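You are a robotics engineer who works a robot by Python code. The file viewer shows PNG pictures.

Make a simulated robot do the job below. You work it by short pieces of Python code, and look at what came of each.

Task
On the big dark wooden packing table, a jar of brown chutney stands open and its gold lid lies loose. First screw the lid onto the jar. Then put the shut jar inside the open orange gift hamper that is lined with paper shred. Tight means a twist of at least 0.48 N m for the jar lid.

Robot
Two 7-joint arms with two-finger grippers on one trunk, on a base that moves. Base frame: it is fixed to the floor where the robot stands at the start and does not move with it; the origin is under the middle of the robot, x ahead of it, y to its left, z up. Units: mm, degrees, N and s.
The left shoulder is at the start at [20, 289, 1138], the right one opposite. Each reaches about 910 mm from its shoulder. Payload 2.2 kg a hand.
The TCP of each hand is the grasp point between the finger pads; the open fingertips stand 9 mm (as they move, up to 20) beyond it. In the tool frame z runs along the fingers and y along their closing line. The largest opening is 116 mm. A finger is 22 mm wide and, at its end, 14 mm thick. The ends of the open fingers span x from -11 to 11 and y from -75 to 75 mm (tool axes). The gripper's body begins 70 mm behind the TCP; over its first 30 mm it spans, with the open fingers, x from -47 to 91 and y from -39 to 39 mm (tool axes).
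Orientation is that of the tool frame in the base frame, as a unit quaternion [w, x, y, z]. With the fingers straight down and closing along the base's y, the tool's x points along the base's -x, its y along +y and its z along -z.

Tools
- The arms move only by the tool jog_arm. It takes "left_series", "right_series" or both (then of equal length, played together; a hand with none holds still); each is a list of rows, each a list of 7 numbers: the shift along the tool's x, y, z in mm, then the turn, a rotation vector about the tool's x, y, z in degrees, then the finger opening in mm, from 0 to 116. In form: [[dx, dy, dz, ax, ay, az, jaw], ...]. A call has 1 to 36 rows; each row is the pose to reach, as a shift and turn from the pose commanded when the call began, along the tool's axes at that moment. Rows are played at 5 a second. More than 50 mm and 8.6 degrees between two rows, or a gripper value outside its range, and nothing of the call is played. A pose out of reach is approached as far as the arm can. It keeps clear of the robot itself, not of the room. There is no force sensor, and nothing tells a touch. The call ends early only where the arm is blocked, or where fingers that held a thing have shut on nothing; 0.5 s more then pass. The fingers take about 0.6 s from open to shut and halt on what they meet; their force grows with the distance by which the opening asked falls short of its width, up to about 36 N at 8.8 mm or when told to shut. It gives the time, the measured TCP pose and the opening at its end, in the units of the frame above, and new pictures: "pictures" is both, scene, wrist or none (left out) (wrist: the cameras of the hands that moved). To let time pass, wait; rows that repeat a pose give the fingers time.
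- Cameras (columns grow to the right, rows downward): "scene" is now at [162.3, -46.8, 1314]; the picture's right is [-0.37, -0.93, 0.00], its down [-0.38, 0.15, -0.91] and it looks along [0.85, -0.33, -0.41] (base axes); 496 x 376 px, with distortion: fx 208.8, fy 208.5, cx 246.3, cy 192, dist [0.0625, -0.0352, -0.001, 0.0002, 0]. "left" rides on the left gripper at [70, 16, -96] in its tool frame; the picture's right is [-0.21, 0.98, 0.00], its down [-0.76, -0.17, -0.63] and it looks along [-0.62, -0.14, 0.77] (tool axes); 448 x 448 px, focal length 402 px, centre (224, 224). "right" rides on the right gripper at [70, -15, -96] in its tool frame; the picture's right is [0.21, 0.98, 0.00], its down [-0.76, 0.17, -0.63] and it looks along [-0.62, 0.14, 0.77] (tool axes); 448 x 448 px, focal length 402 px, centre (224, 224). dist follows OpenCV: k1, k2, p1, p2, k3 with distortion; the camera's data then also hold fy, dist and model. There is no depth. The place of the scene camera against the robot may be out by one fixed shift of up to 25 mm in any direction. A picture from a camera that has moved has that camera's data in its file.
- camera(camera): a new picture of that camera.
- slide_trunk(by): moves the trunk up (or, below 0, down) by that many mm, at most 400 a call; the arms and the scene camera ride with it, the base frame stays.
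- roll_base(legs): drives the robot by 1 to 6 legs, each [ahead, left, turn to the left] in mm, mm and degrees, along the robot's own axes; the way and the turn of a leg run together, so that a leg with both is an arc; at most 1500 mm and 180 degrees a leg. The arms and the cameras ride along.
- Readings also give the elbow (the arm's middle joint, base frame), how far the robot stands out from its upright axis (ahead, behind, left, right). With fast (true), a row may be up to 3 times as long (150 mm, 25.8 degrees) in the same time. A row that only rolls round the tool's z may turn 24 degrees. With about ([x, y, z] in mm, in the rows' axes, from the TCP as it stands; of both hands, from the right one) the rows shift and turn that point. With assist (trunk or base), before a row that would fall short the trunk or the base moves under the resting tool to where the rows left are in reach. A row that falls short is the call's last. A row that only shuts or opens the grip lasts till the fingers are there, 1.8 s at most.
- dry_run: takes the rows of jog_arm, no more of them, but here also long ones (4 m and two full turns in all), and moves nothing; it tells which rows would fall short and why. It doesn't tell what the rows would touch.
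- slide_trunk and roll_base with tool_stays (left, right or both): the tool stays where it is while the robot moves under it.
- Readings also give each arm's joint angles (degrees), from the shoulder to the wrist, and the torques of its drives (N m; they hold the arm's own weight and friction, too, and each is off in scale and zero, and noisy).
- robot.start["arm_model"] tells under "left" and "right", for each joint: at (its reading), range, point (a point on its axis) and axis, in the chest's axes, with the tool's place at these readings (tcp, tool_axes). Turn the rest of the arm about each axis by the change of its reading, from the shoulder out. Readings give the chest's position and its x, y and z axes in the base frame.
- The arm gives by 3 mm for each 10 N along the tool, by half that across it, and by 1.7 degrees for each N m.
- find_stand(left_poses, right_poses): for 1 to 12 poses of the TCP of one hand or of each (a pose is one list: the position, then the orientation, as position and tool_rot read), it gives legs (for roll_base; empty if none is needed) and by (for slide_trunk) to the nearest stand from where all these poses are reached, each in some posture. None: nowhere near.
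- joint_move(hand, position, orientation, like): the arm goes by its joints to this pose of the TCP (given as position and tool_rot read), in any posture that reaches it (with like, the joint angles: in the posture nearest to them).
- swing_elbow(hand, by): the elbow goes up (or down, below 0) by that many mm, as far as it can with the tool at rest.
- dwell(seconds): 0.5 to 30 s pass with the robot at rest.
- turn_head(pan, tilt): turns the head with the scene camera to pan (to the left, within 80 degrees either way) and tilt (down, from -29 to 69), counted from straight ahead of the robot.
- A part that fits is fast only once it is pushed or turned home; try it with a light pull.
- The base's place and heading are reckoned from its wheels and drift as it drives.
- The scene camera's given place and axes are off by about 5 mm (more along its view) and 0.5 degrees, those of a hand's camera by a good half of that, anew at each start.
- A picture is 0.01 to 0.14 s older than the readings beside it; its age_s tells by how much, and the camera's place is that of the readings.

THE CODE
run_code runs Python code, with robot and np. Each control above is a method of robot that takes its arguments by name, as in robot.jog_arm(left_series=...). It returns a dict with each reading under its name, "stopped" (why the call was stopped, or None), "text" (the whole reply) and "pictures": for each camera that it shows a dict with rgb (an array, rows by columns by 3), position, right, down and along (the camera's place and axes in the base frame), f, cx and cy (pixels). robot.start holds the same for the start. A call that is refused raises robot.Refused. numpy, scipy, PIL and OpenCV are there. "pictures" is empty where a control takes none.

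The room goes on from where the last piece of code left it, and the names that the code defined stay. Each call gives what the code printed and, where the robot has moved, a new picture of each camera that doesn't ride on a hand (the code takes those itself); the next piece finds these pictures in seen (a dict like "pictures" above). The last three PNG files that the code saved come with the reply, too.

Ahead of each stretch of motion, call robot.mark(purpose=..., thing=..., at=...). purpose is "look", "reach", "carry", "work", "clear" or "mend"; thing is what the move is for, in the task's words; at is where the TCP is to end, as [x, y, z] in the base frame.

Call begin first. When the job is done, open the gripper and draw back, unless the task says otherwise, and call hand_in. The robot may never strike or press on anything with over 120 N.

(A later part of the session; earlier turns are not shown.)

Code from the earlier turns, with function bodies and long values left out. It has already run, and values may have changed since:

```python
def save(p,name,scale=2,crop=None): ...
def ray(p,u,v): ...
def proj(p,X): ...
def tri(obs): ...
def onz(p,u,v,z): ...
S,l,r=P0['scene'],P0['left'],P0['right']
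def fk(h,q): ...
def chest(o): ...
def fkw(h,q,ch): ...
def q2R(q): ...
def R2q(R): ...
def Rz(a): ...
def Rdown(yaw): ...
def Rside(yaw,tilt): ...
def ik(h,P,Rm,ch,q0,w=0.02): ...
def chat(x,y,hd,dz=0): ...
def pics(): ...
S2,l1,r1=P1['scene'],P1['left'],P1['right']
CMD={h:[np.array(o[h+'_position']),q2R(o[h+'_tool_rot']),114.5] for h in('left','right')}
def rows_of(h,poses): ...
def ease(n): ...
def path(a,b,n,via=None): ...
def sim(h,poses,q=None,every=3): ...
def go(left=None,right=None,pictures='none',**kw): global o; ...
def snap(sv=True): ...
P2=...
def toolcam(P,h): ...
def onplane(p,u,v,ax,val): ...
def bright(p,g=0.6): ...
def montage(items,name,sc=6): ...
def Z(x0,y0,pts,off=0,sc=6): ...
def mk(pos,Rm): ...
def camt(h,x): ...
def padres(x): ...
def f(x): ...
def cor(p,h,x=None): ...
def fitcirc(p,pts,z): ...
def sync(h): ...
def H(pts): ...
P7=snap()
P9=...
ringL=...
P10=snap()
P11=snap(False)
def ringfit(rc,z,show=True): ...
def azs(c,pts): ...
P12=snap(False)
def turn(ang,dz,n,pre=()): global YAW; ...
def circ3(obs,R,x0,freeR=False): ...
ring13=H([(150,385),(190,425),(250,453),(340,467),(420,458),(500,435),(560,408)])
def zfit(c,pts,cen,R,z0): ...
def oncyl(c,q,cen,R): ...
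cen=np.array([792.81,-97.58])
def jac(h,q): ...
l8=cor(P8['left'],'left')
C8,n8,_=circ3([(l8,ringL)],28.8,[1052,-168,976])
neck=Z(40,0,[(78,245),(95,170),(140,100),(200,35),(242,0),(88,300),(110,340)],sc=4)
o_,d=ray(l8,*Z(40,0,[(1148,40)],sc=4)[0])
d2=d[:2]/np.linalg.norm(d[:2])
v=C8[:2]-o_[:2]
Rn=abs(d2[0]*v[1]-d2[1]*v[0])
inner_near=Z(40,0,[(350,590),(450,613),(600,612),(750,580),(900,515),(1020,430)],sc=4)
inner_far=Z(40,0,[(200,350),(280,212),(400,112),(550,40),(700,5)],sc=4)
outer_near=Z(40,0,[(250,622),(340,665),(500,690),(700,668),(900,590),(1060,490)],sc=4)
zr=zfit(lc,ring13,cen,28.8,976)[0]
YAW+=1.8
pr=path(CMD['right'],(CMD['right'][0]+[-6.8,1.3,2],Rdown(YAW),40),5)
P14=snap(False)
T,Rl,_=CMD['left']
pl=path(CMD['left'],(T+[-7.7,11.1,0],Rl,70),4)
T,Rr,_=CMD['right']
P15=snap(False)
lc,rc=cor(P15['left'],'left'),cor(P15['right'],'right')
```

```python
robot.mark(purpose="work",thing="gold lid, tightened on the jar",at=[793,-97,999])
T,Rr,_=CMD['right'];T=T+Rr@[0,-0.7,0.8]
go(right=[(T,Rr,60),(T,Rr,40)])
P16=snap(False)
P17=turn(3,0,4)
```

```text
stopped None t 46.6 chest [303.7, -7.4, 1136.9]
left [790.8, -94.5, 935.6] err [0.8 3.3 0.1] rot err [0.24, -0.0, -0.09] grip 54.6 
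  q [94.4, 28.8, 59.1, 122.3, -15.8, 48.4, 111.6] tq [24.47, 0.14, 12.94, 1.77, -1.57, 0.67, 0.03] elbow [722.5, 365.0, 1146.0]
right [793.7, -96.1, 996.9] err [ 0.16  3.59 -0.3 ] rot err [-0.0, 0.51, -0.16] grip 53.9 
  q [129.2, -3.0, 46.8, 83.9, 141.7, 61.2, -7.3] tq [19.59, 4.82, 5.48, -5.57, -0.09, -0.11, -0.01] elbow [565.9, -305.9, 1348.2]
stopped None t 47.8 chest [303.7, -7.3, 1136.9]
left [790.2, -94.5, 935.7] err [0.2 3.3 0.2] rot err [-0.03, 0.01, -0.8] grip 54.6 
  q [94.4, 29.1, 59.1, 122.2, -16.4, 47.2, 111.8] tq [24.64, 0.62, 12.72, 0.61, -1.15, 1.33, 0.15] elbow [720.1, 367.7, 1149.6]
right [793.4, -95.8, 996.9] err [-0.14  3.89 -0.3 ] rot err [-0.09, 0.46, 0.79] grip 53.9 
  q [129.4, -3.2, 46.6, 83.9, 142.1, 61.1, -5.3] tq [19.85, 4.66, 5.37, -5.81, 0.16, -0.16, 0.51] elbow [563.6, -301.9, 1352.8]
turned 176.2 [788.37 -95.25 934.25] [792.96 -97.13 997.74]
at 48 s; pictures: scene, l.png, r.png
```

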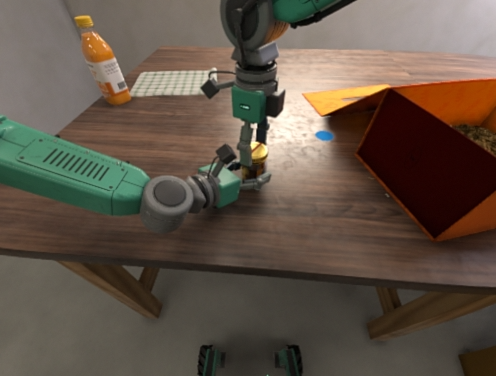

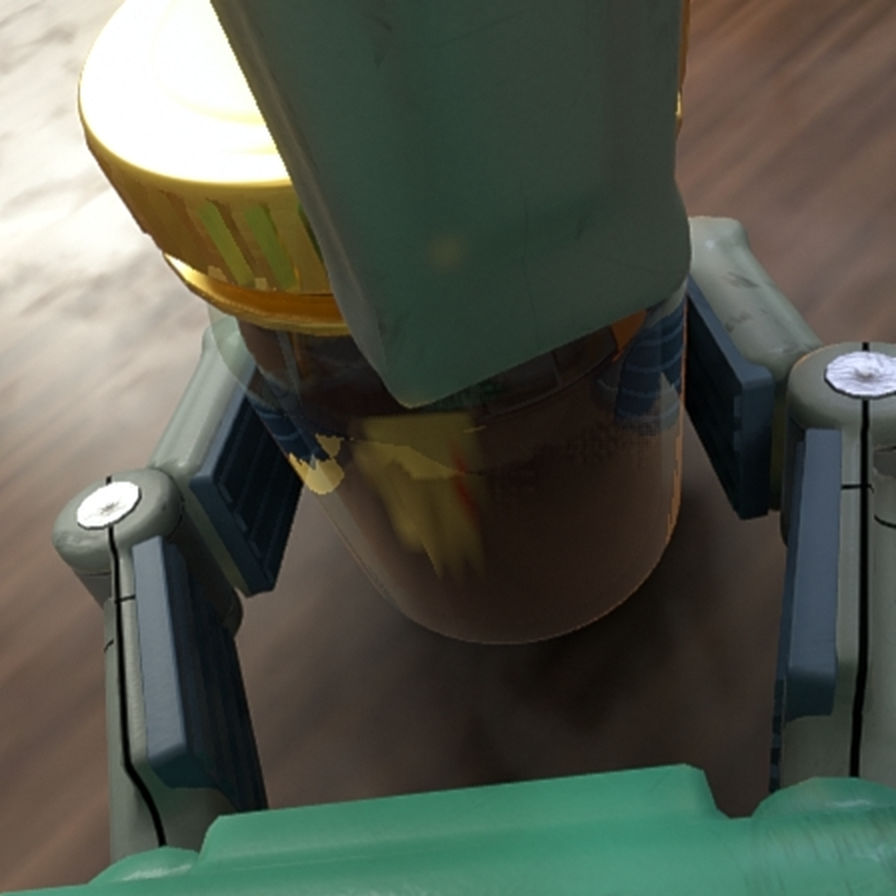

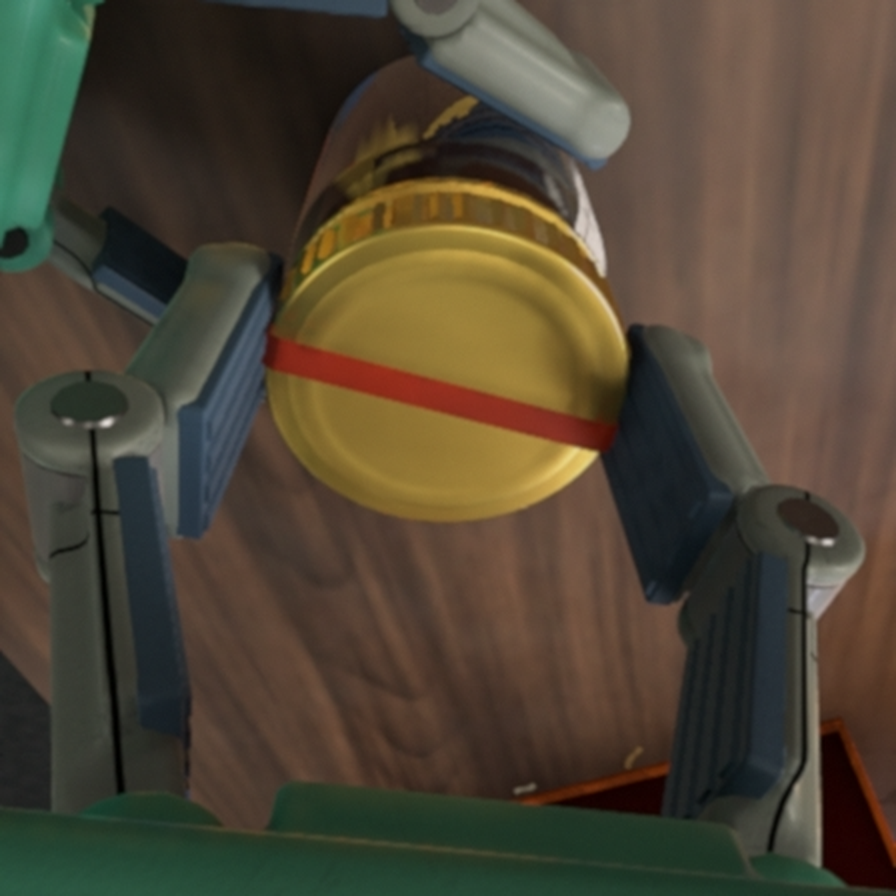

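```python
P18=turn(3,0,4)
montage([(cor(P['left'],'left'),(30,60,190,190)) for P in(P12,P16,P18)],'c.png',3)
```

```text
stopped None t 48.9 chest [303.7, -7.4, 1136.9]
left [790.5, -95.3, 934.3] err [ 0.5  2.5 -1.2] rot err [0.1, 0.14, -1.08] grip 54.3 
  q [94.5, 29.2, 59.1, 122.0, -16.5, 46.6, 111.9] tq [23.63, 0.38, 12.26, 0.7, -0.96, 1.49, 0.06] elbow [724.2, 370.4, 1147.7]
right [793.6, -95.9, 996.9] err [ 0.06  3.79 -0.3 ] rot err [0.17, 0.45, 0.97] grip 53.9 
  q [129.6, -3.2, 46.2, 84.0, 142.7, 60.6, -3.1] tq [19.37, 5.7, 4.33, -6.42, -0.09, 0.02, 0.72] elbow [559.9, -303.7, 1351.9]
turned 179.2 [790.1  -95.54 935.64] [793.13 -96.9  997.99]
at 49 s; pictures: scene, l.png, r.png, c.png
```

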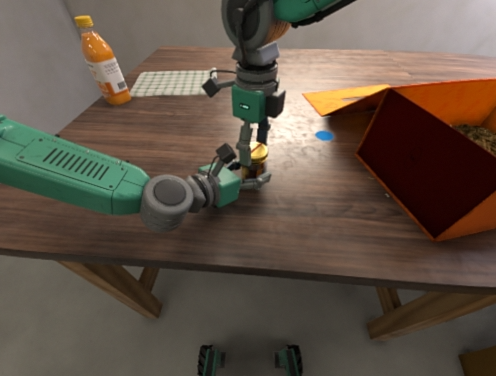

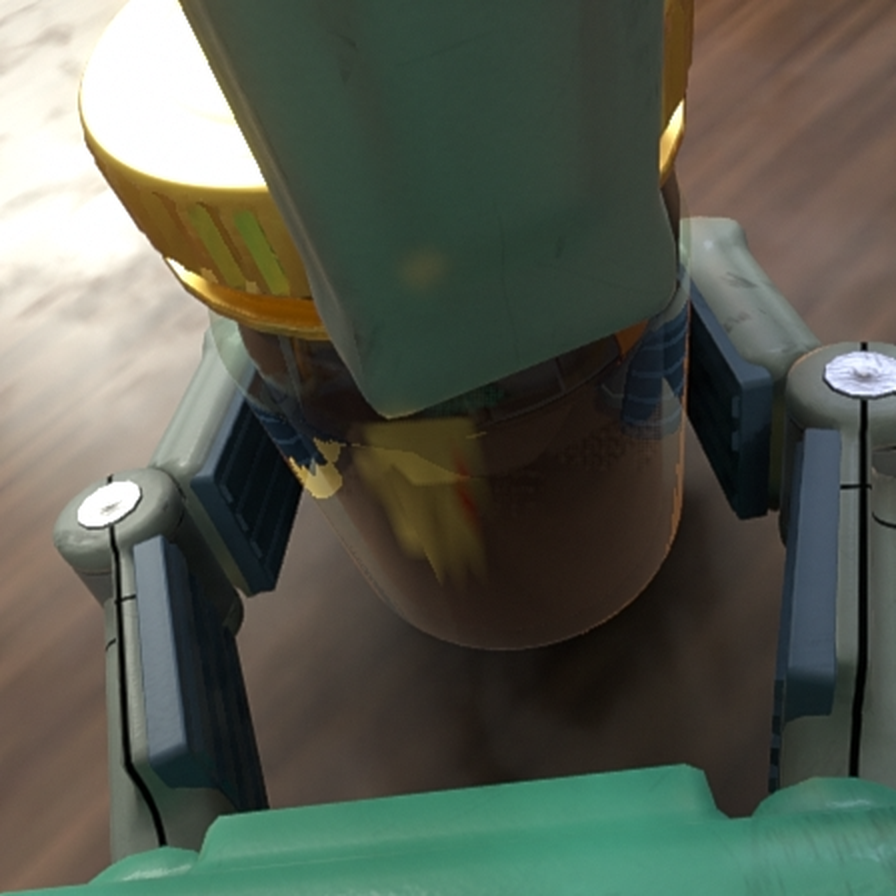

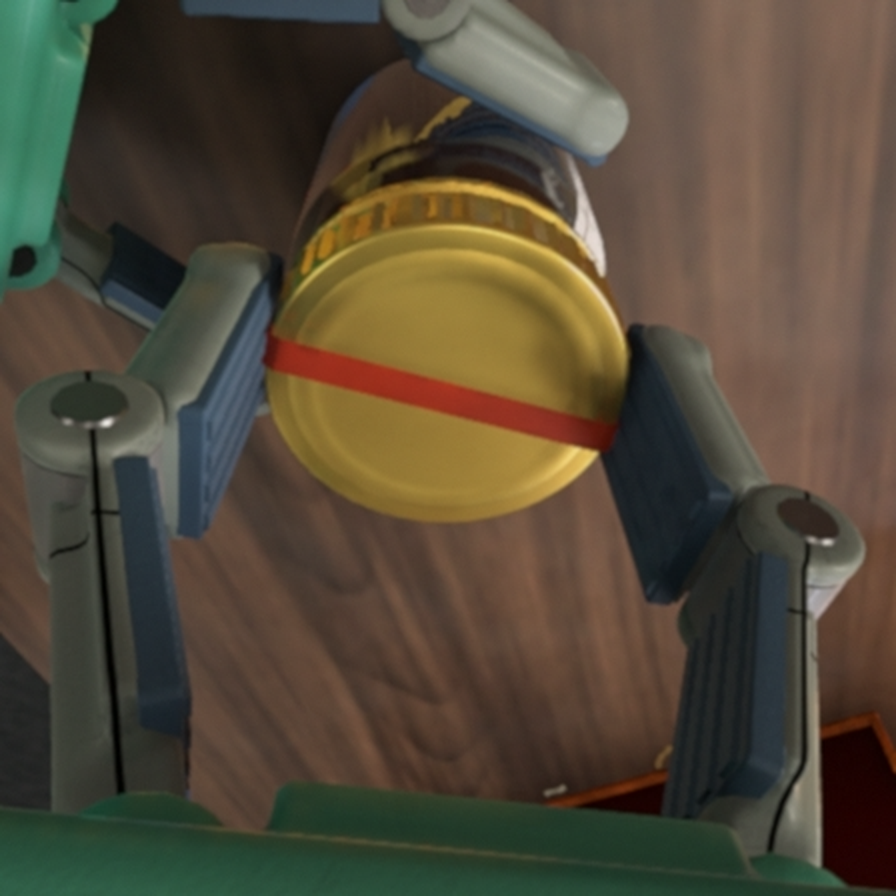

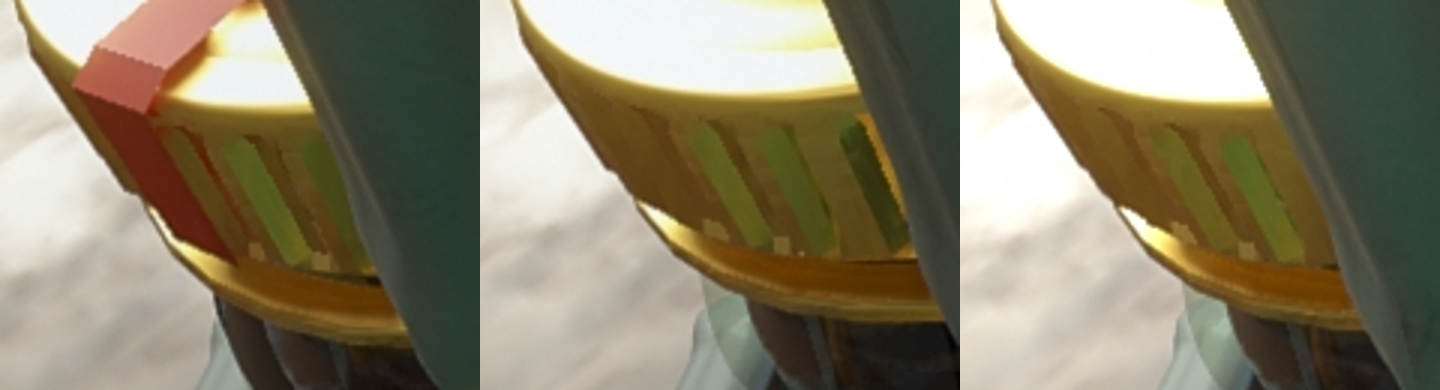

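```python
def oncylfar(c,q,cen,R):
    o_,d=ray(c,*q);a=d[:2]@d[:2];b=2*d[:2]@(o_[:2]-cen);cc=(o_[:2]-cen)@(o_[:2]-cen)-R*R
    t=(-b+np.sqrt(max(b*b-4*a*cc,0)))/2/a;X=o_+t*d;return round(np.degrees(np.arctan2(*(X[:2]-cen)[::-1])),1),round(X[2],1)
print('P8 label (az before the 13 deg carry turn)',[oncylfar(l8,q,C8[:2],30) for q in Z(40,0,[(945,100),(972,190),(920,150),(745,140),(270,420)],sc=4)])
r18=cor(P18['right'],'right');r15=cor(P15['right'],'right')
montage([(bright(r15,.8),(250,70,330,170)),(bright(r18,.8),(250,70,330,170)),(bright(cor(P9['right'],'right'),.8),(140,10,220,130))],'a.png',6)
montage([(bright(cor(P7['left'],'left')),(90,130,230,320)),(bright(cor(P2['left'],'left')),(100,0,180,45))],'b.png',6)
montage([(bright(l1),(225,160,290,230)),(bright(r1),(290,240,355,310)),(bright(r),(180,325,245,395))],'c.png',8)
```

```text
P8 label (az before the 13 deg carry turn) [(np.float64(-79.4), np.float64(967.5)), (np.float64(-82.0), np.float64(961.4)), (np.float64(-75.0), np.float64(963.7)), (np.float64(-51.3), np.float64(964.8)), (np.float64(27.1), np.float64(964.6))]
at 49 s; pictures: a.png, b.png, c.png
```

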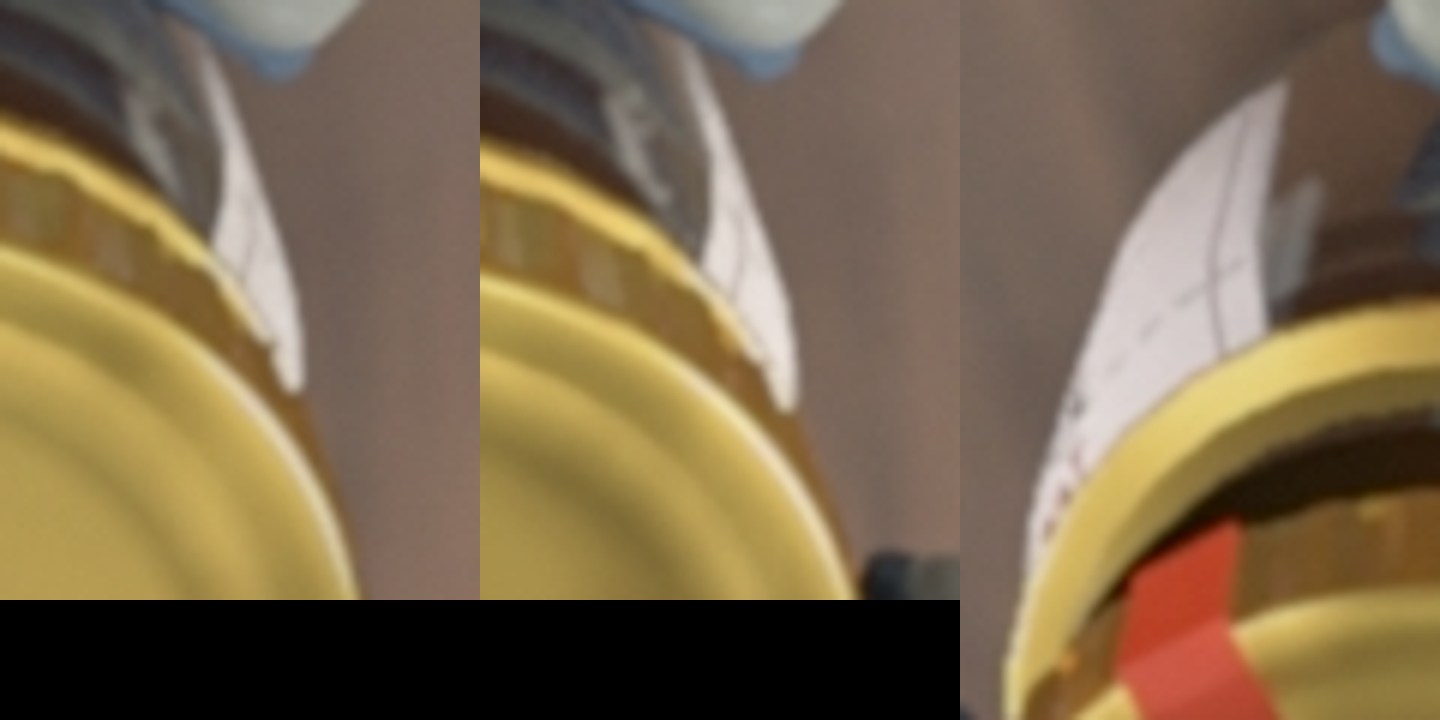

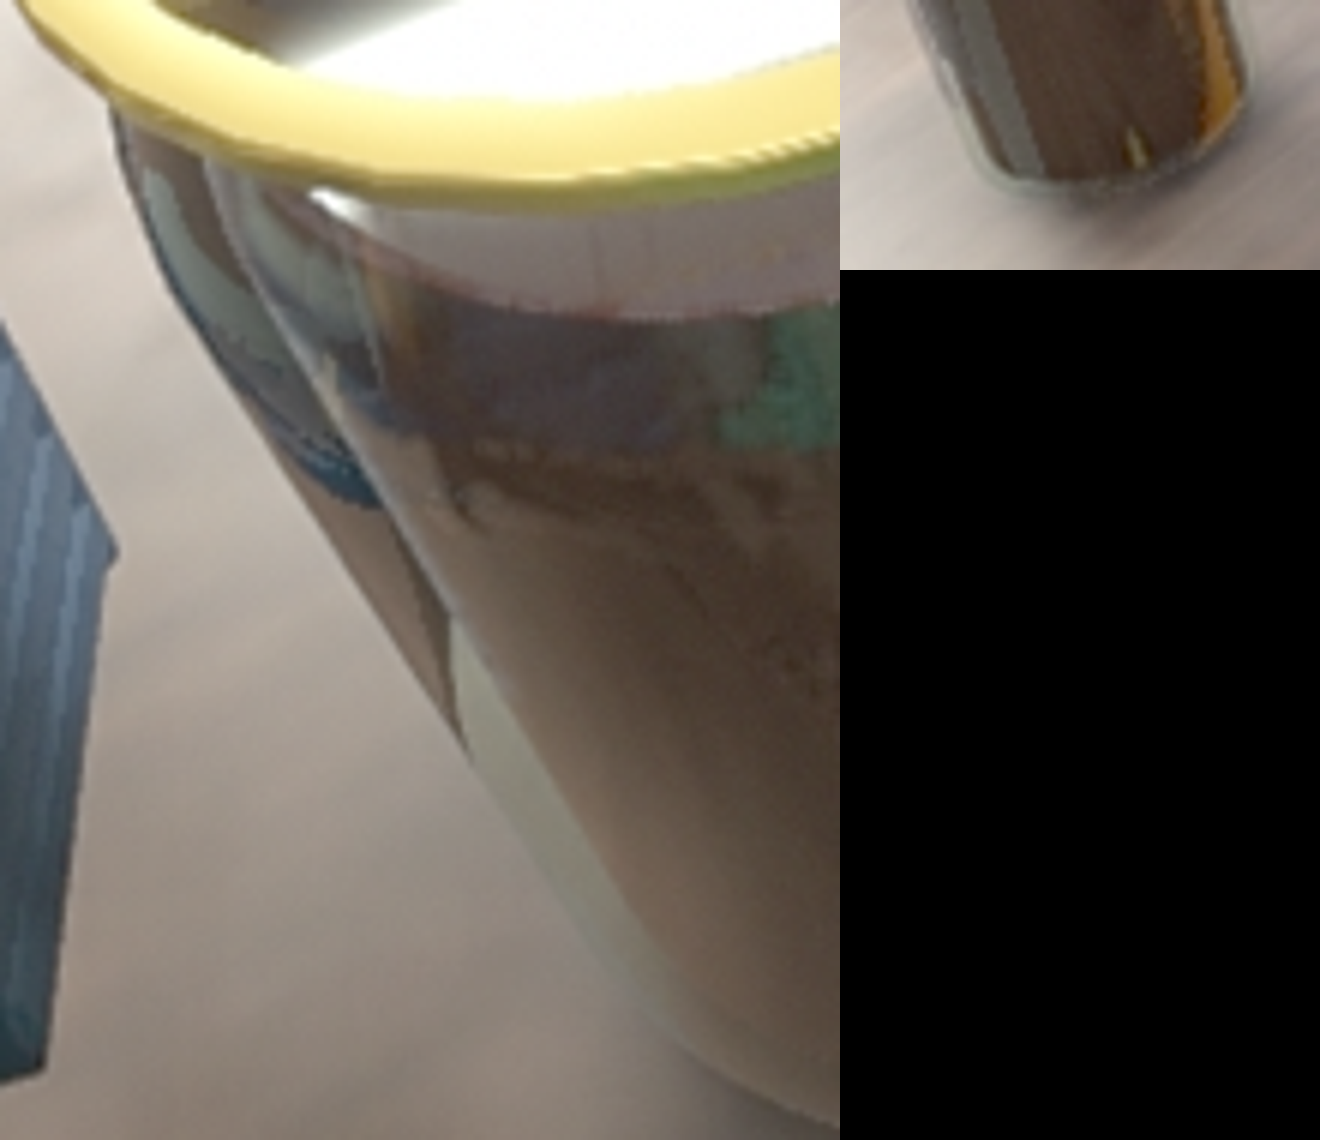

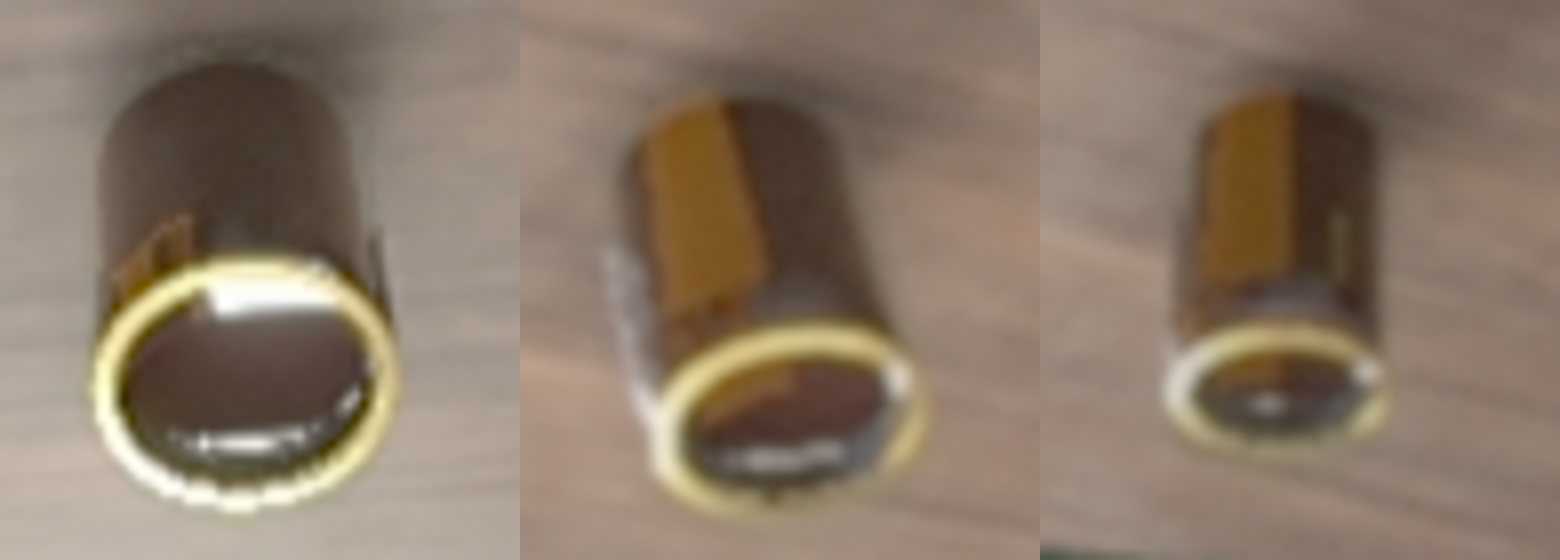

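```python
robot.mark(purpose="mend",thing="gold lid, backed off to restart its thread",at=[793,-97,999])
P19=turn(-20,0,6)
```

```text
stopped None t 50.5 chest [303.5, -7.4, 1136.9]
left [790.6, -95.2, 934.3] err [ 0.6  2.6 -1.2] rot err [0.32, 0.01, 0.46] grip 54.3 
  q [94.5, 28.4, 59.1, 122.4, -15.1, 49.2, 111.4] tq [23.78, 0.86, 11.52, 1.42, -1.11, 0.45, 0.04] elbow [722.5, 360.9, 1146.7]
right [793.4, -95.8, 997.1] err [-0.14  3.89 -0.1 ] rot err [0.25, 0.45, -0.9] grip 53.9 
  q [127.2, -1.0, 50.0, 84.0, 137.7, 62.9, -18.2] tq [18.36, 4.17, 4.76, -5.04, -0.56, 0.51, -0.39] elbow [571.3, -317.5, 1342.1]
turned 159.2 [789.25 -94.97 934.84] [792.09 -96.02 998.91]
at 51 s; pictures: scene, l.png, r.png
```

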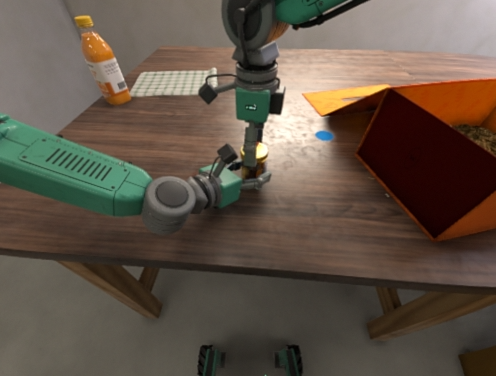

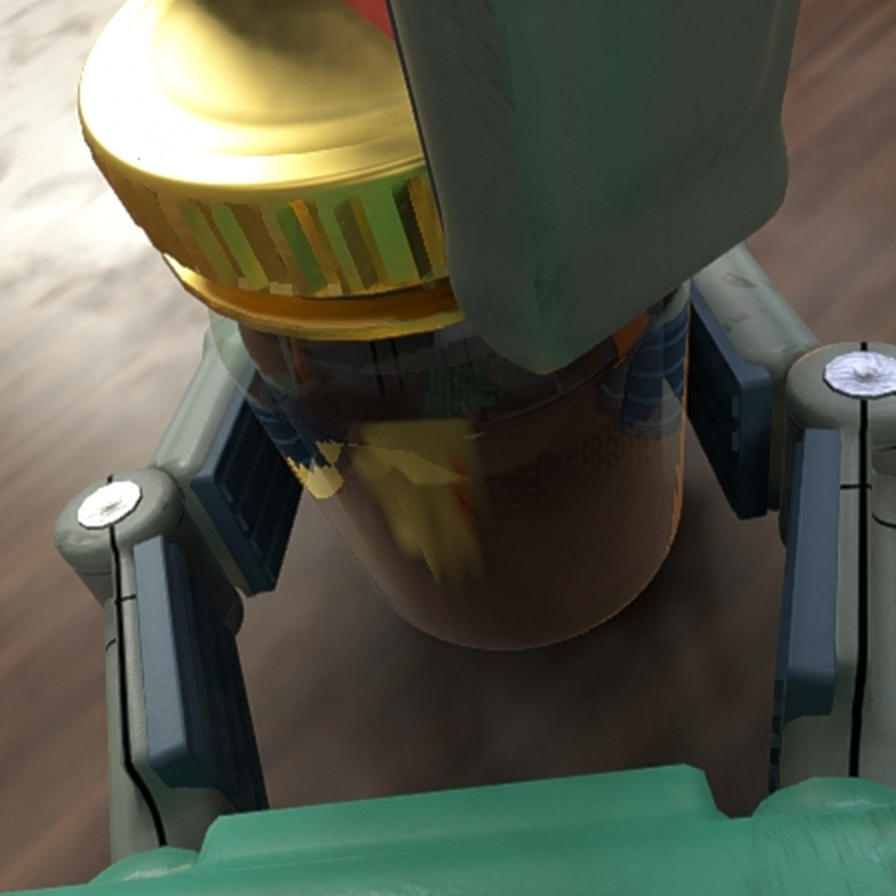

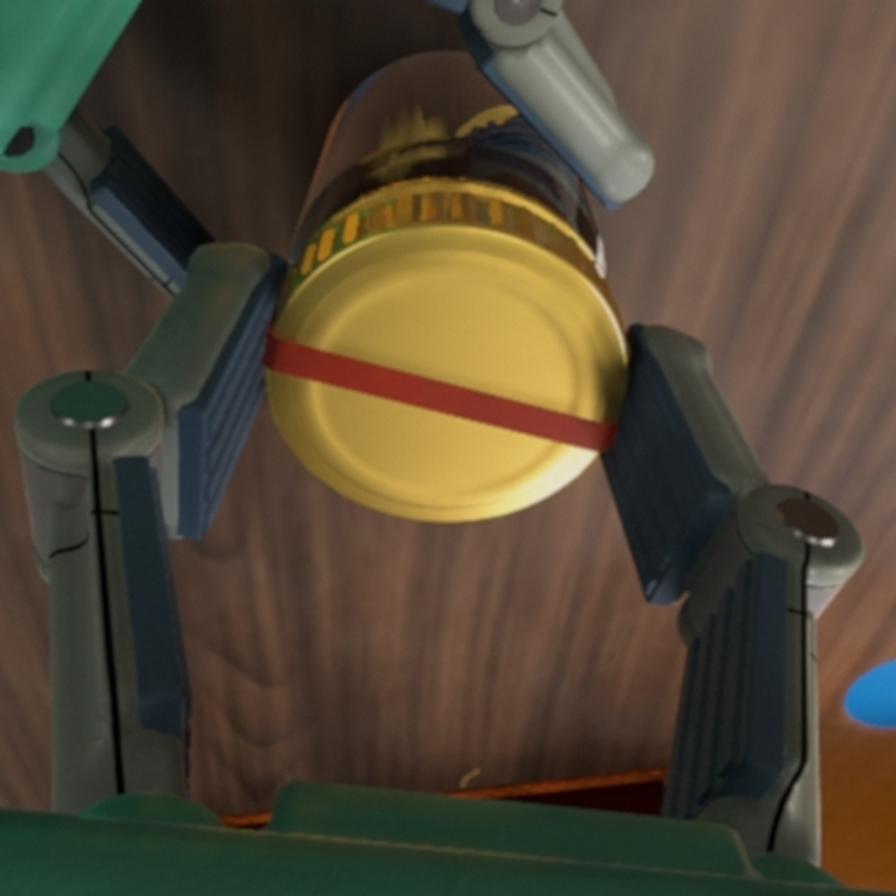

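```python
P20=turn(-100,-3.0,14)
montage([(cor(P['left'],'left'),(30,60,350,190)) for P in(P19,P20)],'c.png',2)
```

```text
stopped None t 53.8 chest [303.3, -7.5, 1136.9]
left [792.3, -95.0, 935.0] err [ 2.3  2.8 -0.5] rot err [0.07, 0.17, 0.05] grip 54.3 
  q [94.3, 28.9, 59.2, 122.1, -15.9, 48.2, 111.8] tq [22.5, -2.22, 10.38, 2.7, -1.05, -0.15, -0.13] elbow [719.3, 364.1, 1146.9]
right [793.3, -96.7, 1000.9] err [-0.24  2.99  0.7 ] rot err [0.02, 0.23, -0.32] grip 53.9 
  q [117.0, 5.5, 65.3, 83.9, 120.2, 73.6, -109.5] tq [20.16, 2.55, 8.26, -5.08, -0.52, -0.4, -0.04] elbow [593.8, -358.3, 1291.5]
turned 59.19999999999999 [789.61 -95.56 935.38] [792.6  -96.65 999.42]
at 54 s; pictures: scene, l.png, r.png, c.png
```

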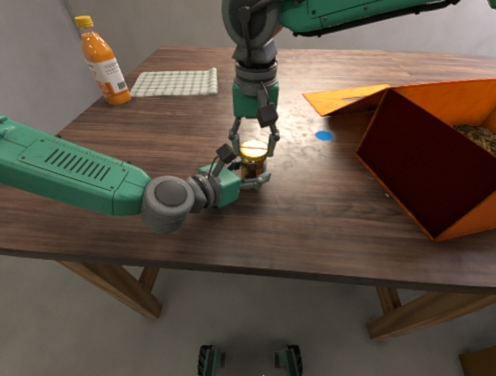

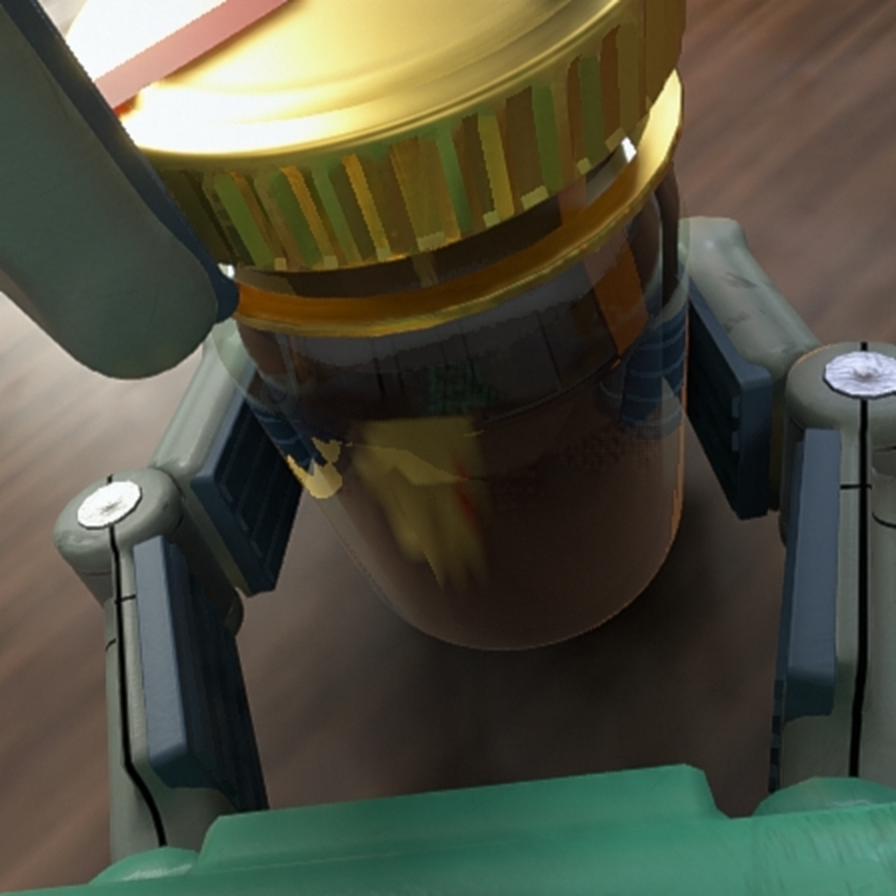

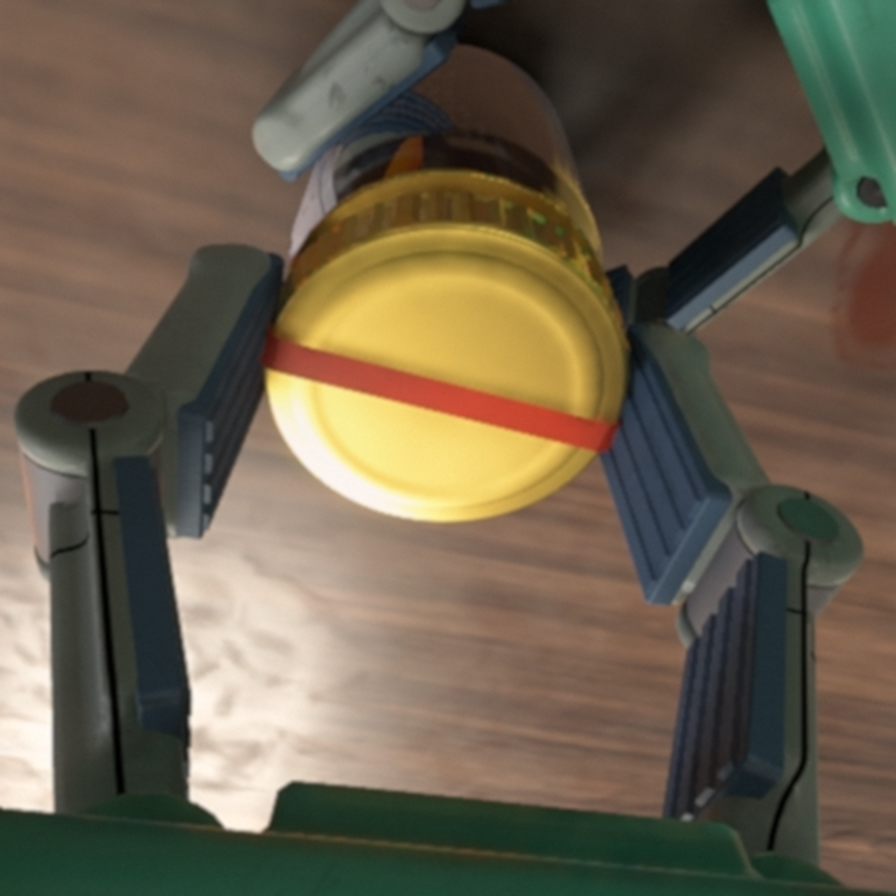

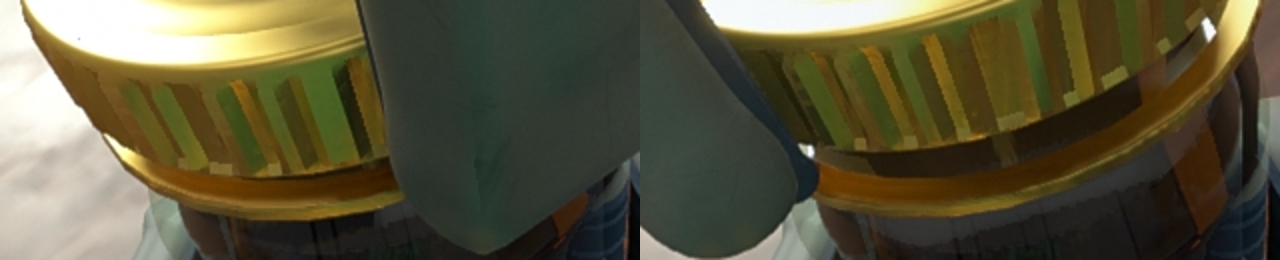

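```python
robot.mark(purpose="work",thing="gold lid, screwed onto the jar",at=[793,-97,997])
T,Rr,_=CMD['right']
go(right=path(CMD['right'],(T+[-1.2,0,-5],Rr,40),5))
P21=snap(False);lc,rc=cor(P21['left'],'left'),cor(P21['right'],'right');print(lc['T'],rc['T'])
save(lc,'l.png')
montage([(cor(P['left'],'left'),(110,70,190,190)) for P in(P16,P19,P20,P21)],'c.png',4)
```

```text
stopped None t 55.0 chest [302.3, -6.9, 1137.0]
left [792.2, -94.9, 934.8] err [ 2.2  2.9 -0.7] rot err [0.08, -0.02, 0.11] grip 54.3 
  q [94.2, 28.9, 59.2, 122.1, -16.2, 48.3, 111.8] tq [22.81, -1.94, 10.86, 3.35, -1.08, -0.08, -0.05] elbow [718.4, 361.6, 1147.0]
right [794.1, -96.4, 999.6] err [1.76 3.29 4.4 ] rot err [0.02, 0.23, -0.32] grip 53.9 
  q [116.7, 5.6, 65.3, 84.0, 120.0, 73.4, -109.5] tq [18.14, 2.34, 6.21, -3.1, -0.44, -0.1, 0.02] elbow [593.4, -362.1, 1291.8]
[789.86 -94.71 935.63] [791.84 -98.82 998.54]
at 55 s; pictures: scene, l.png, c.png
```

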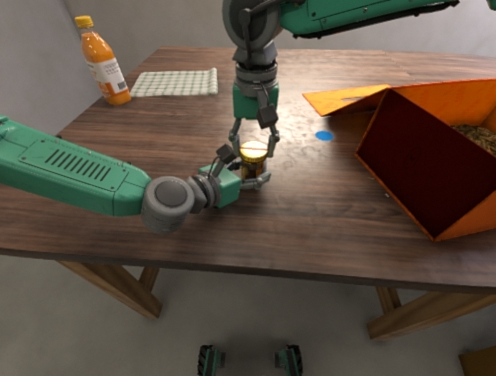

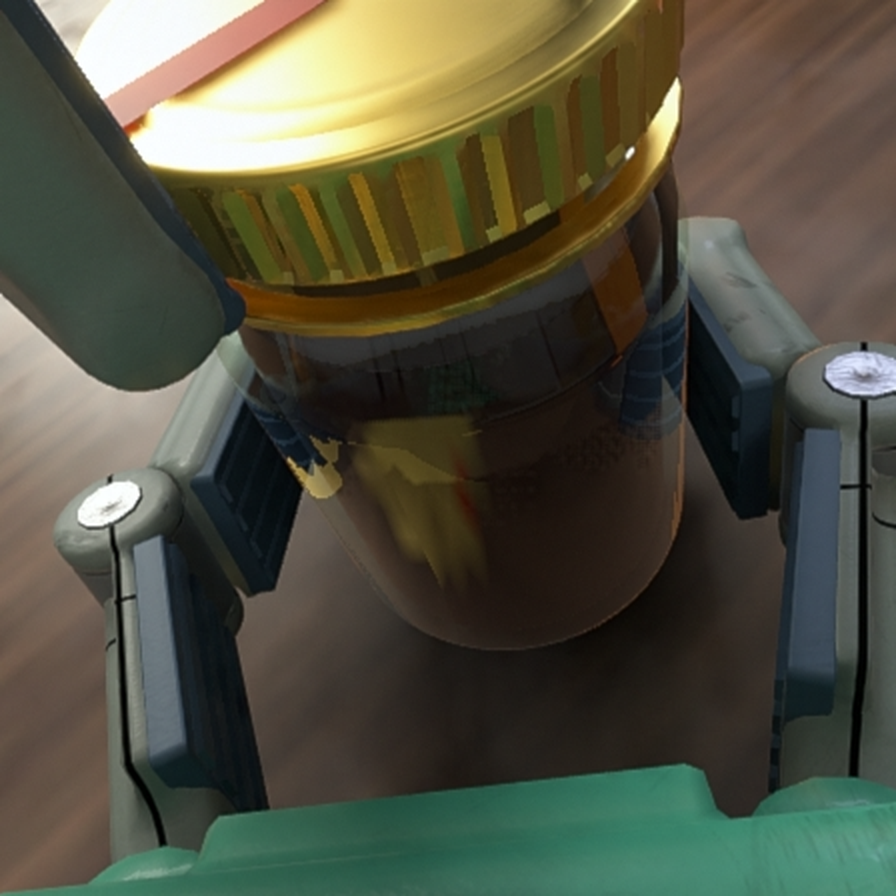

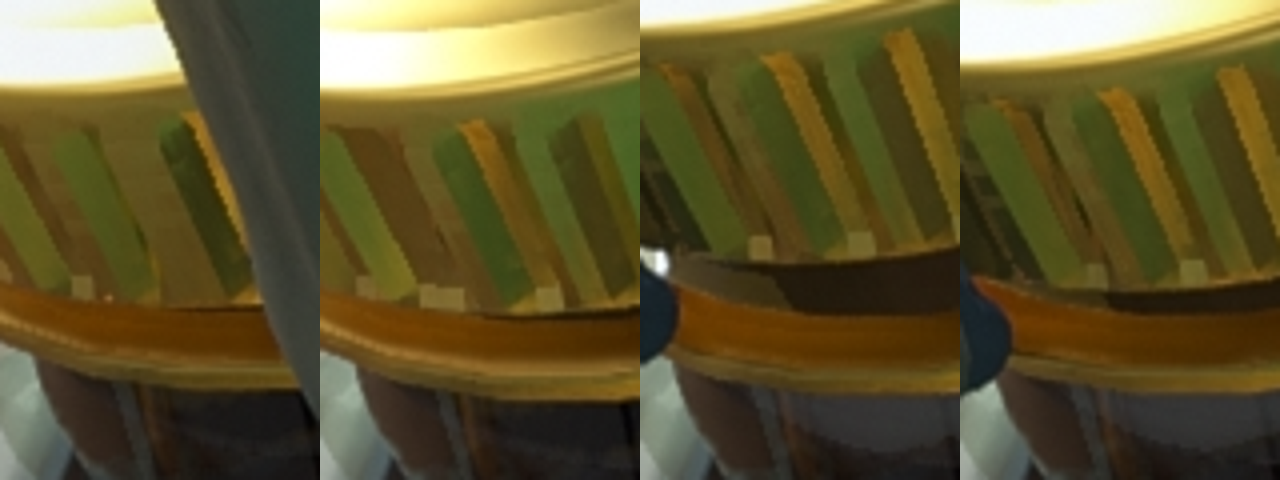

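```python
P22=turn(50,-0.5,9)
montage([(cor(P['left'],'left'),(110,70,190,190)) for P in(P16,P19,P21,P22)],'c.png',4)
```

```text
stopped None t 57.2 chest [302.6, -6.6, 1137.5]
left [792.1, -95.0, 934.8] err [ 2.1  2.8 -0.7] rot err [0.13, -0.41, -0.01] grip 54.3 
  q [94.2, 28.8, 59.1, 122.1, -16.3, 48.4, 111.6] tq [21.48, -1.63, 10.87, 3.2, -0.98, 0.15, 0.12] elbow [721.5, 362.2, 1146.9]
right [793.8, -95.9, 999.1] err [1.46 3.79 3.4 ] rot err [0.02, 0.26, -0.16] grip 53.9 
  q [121.5, 3.0, 58.5, 84.1, 127.2, 68.4, -63.1] tq [18.24, 2.34, 5.67, -3.2, 0.08, 0.24, 0.05] elbow [582.9, -343.0, 1314.4]
turned 109.19999999999999 [790.4  -95.11 936.12] [792.39 -96.56 997.73]
at 57 s; pictures: scene, l.png, r.png, c.png
```

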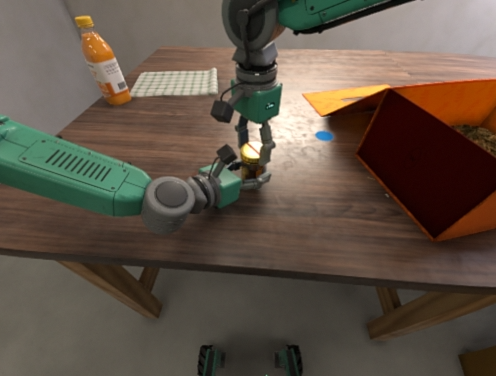

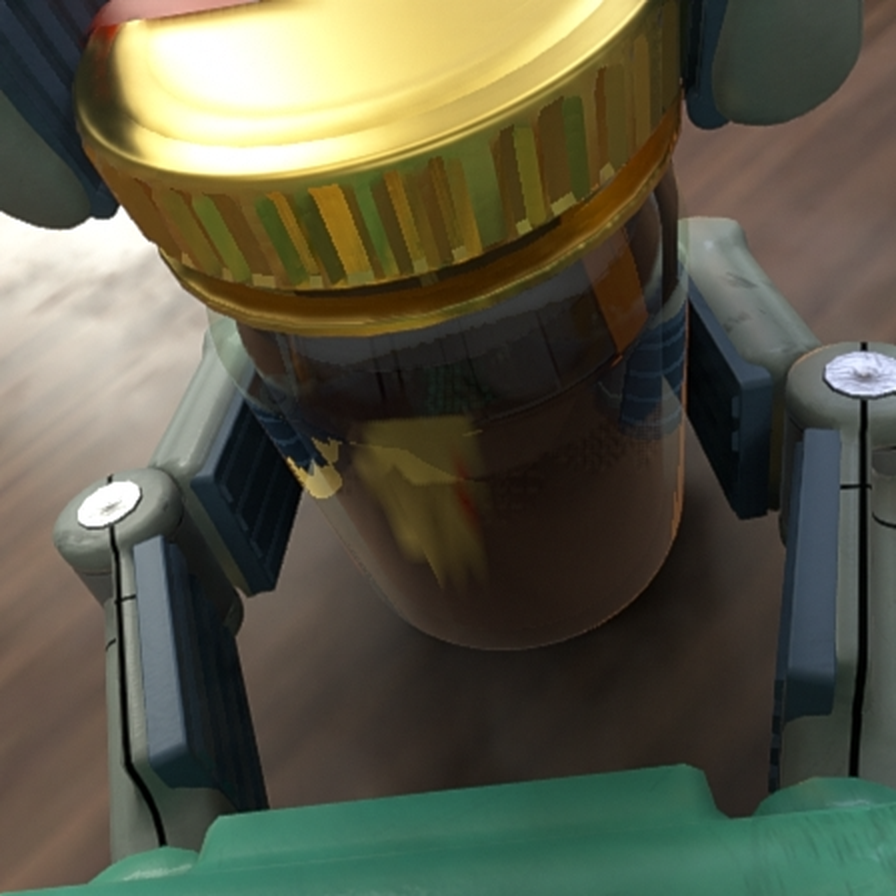

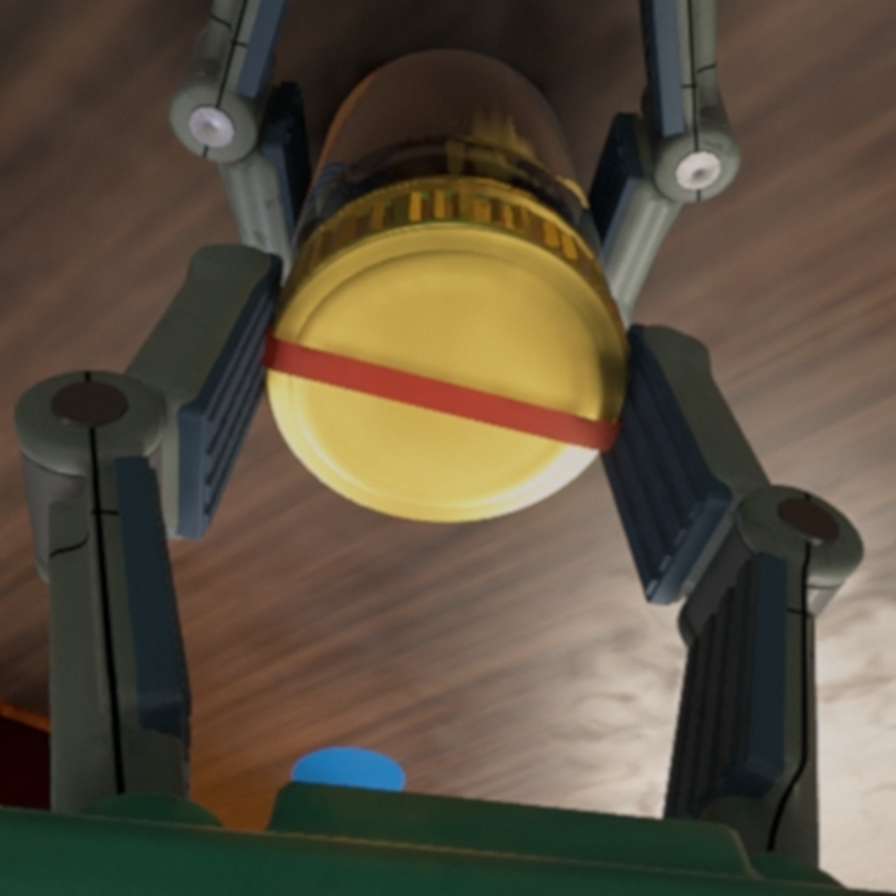

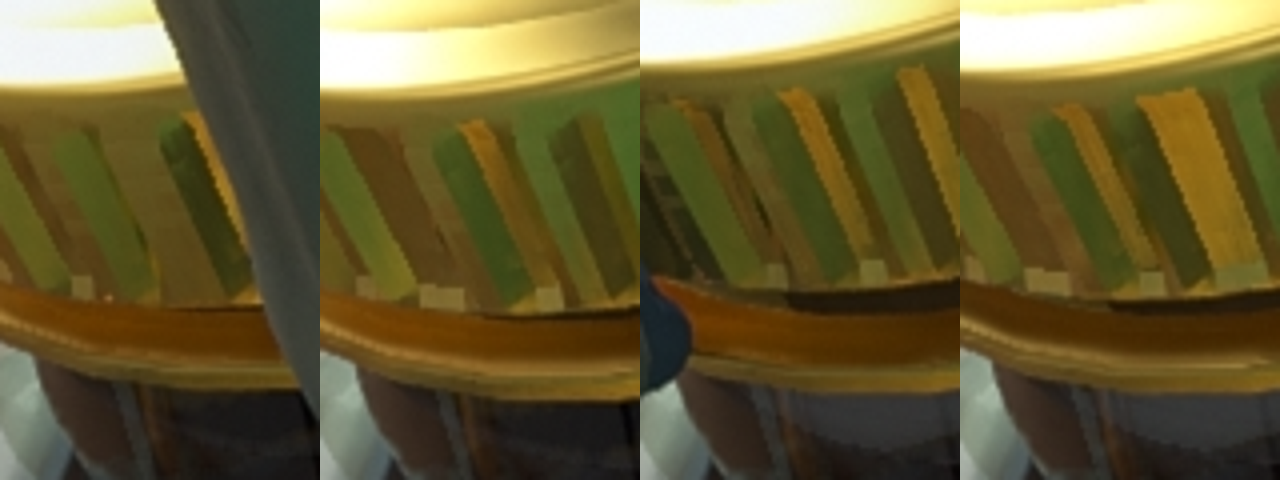

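```python
P23=turn(22,0,5)
montage([(cor(P['left'],'left'),(110,70,190,190)) for P in(P16,P19,P22,P23)],'c.png',4)
```

```text
stopped None t 58.5 chest [302.7, -5.5, 1135.4]
left [791.9, -95.1, 934.8] err [ 1.9  2.7 -0.7] rot err [0.13, -0.41, -0.01] grip 54.3 
  q [94.3, 28.7, 59.1, 122.2, -16.2, 48.5, 111.5] tq [21.28, -0.69, 11.82, 2.66, -0.92, -0.03, 0.29] elbow [718.6, 367.0, 1145.4]
right [792.8, -96.5, 997.0] err [0.46 3.19 1.3 ] rot err [0.06, 0.41, -0.05] grip 53.9 
  q [124.3, 1.3, 54.6, 84.1, 131.9, 65.8, -43.7] tq [18.24, 2.3, 5.77, -3.64, 0.25, -0.01, 0.09] elbow [578.6, -329.7, 1324.9]
turned 131.2 [790.26 -95.16 936.18] [791.77 -97.77 998.32]
at 58 s; pictures: scene, l.png, r.png, c.png
```

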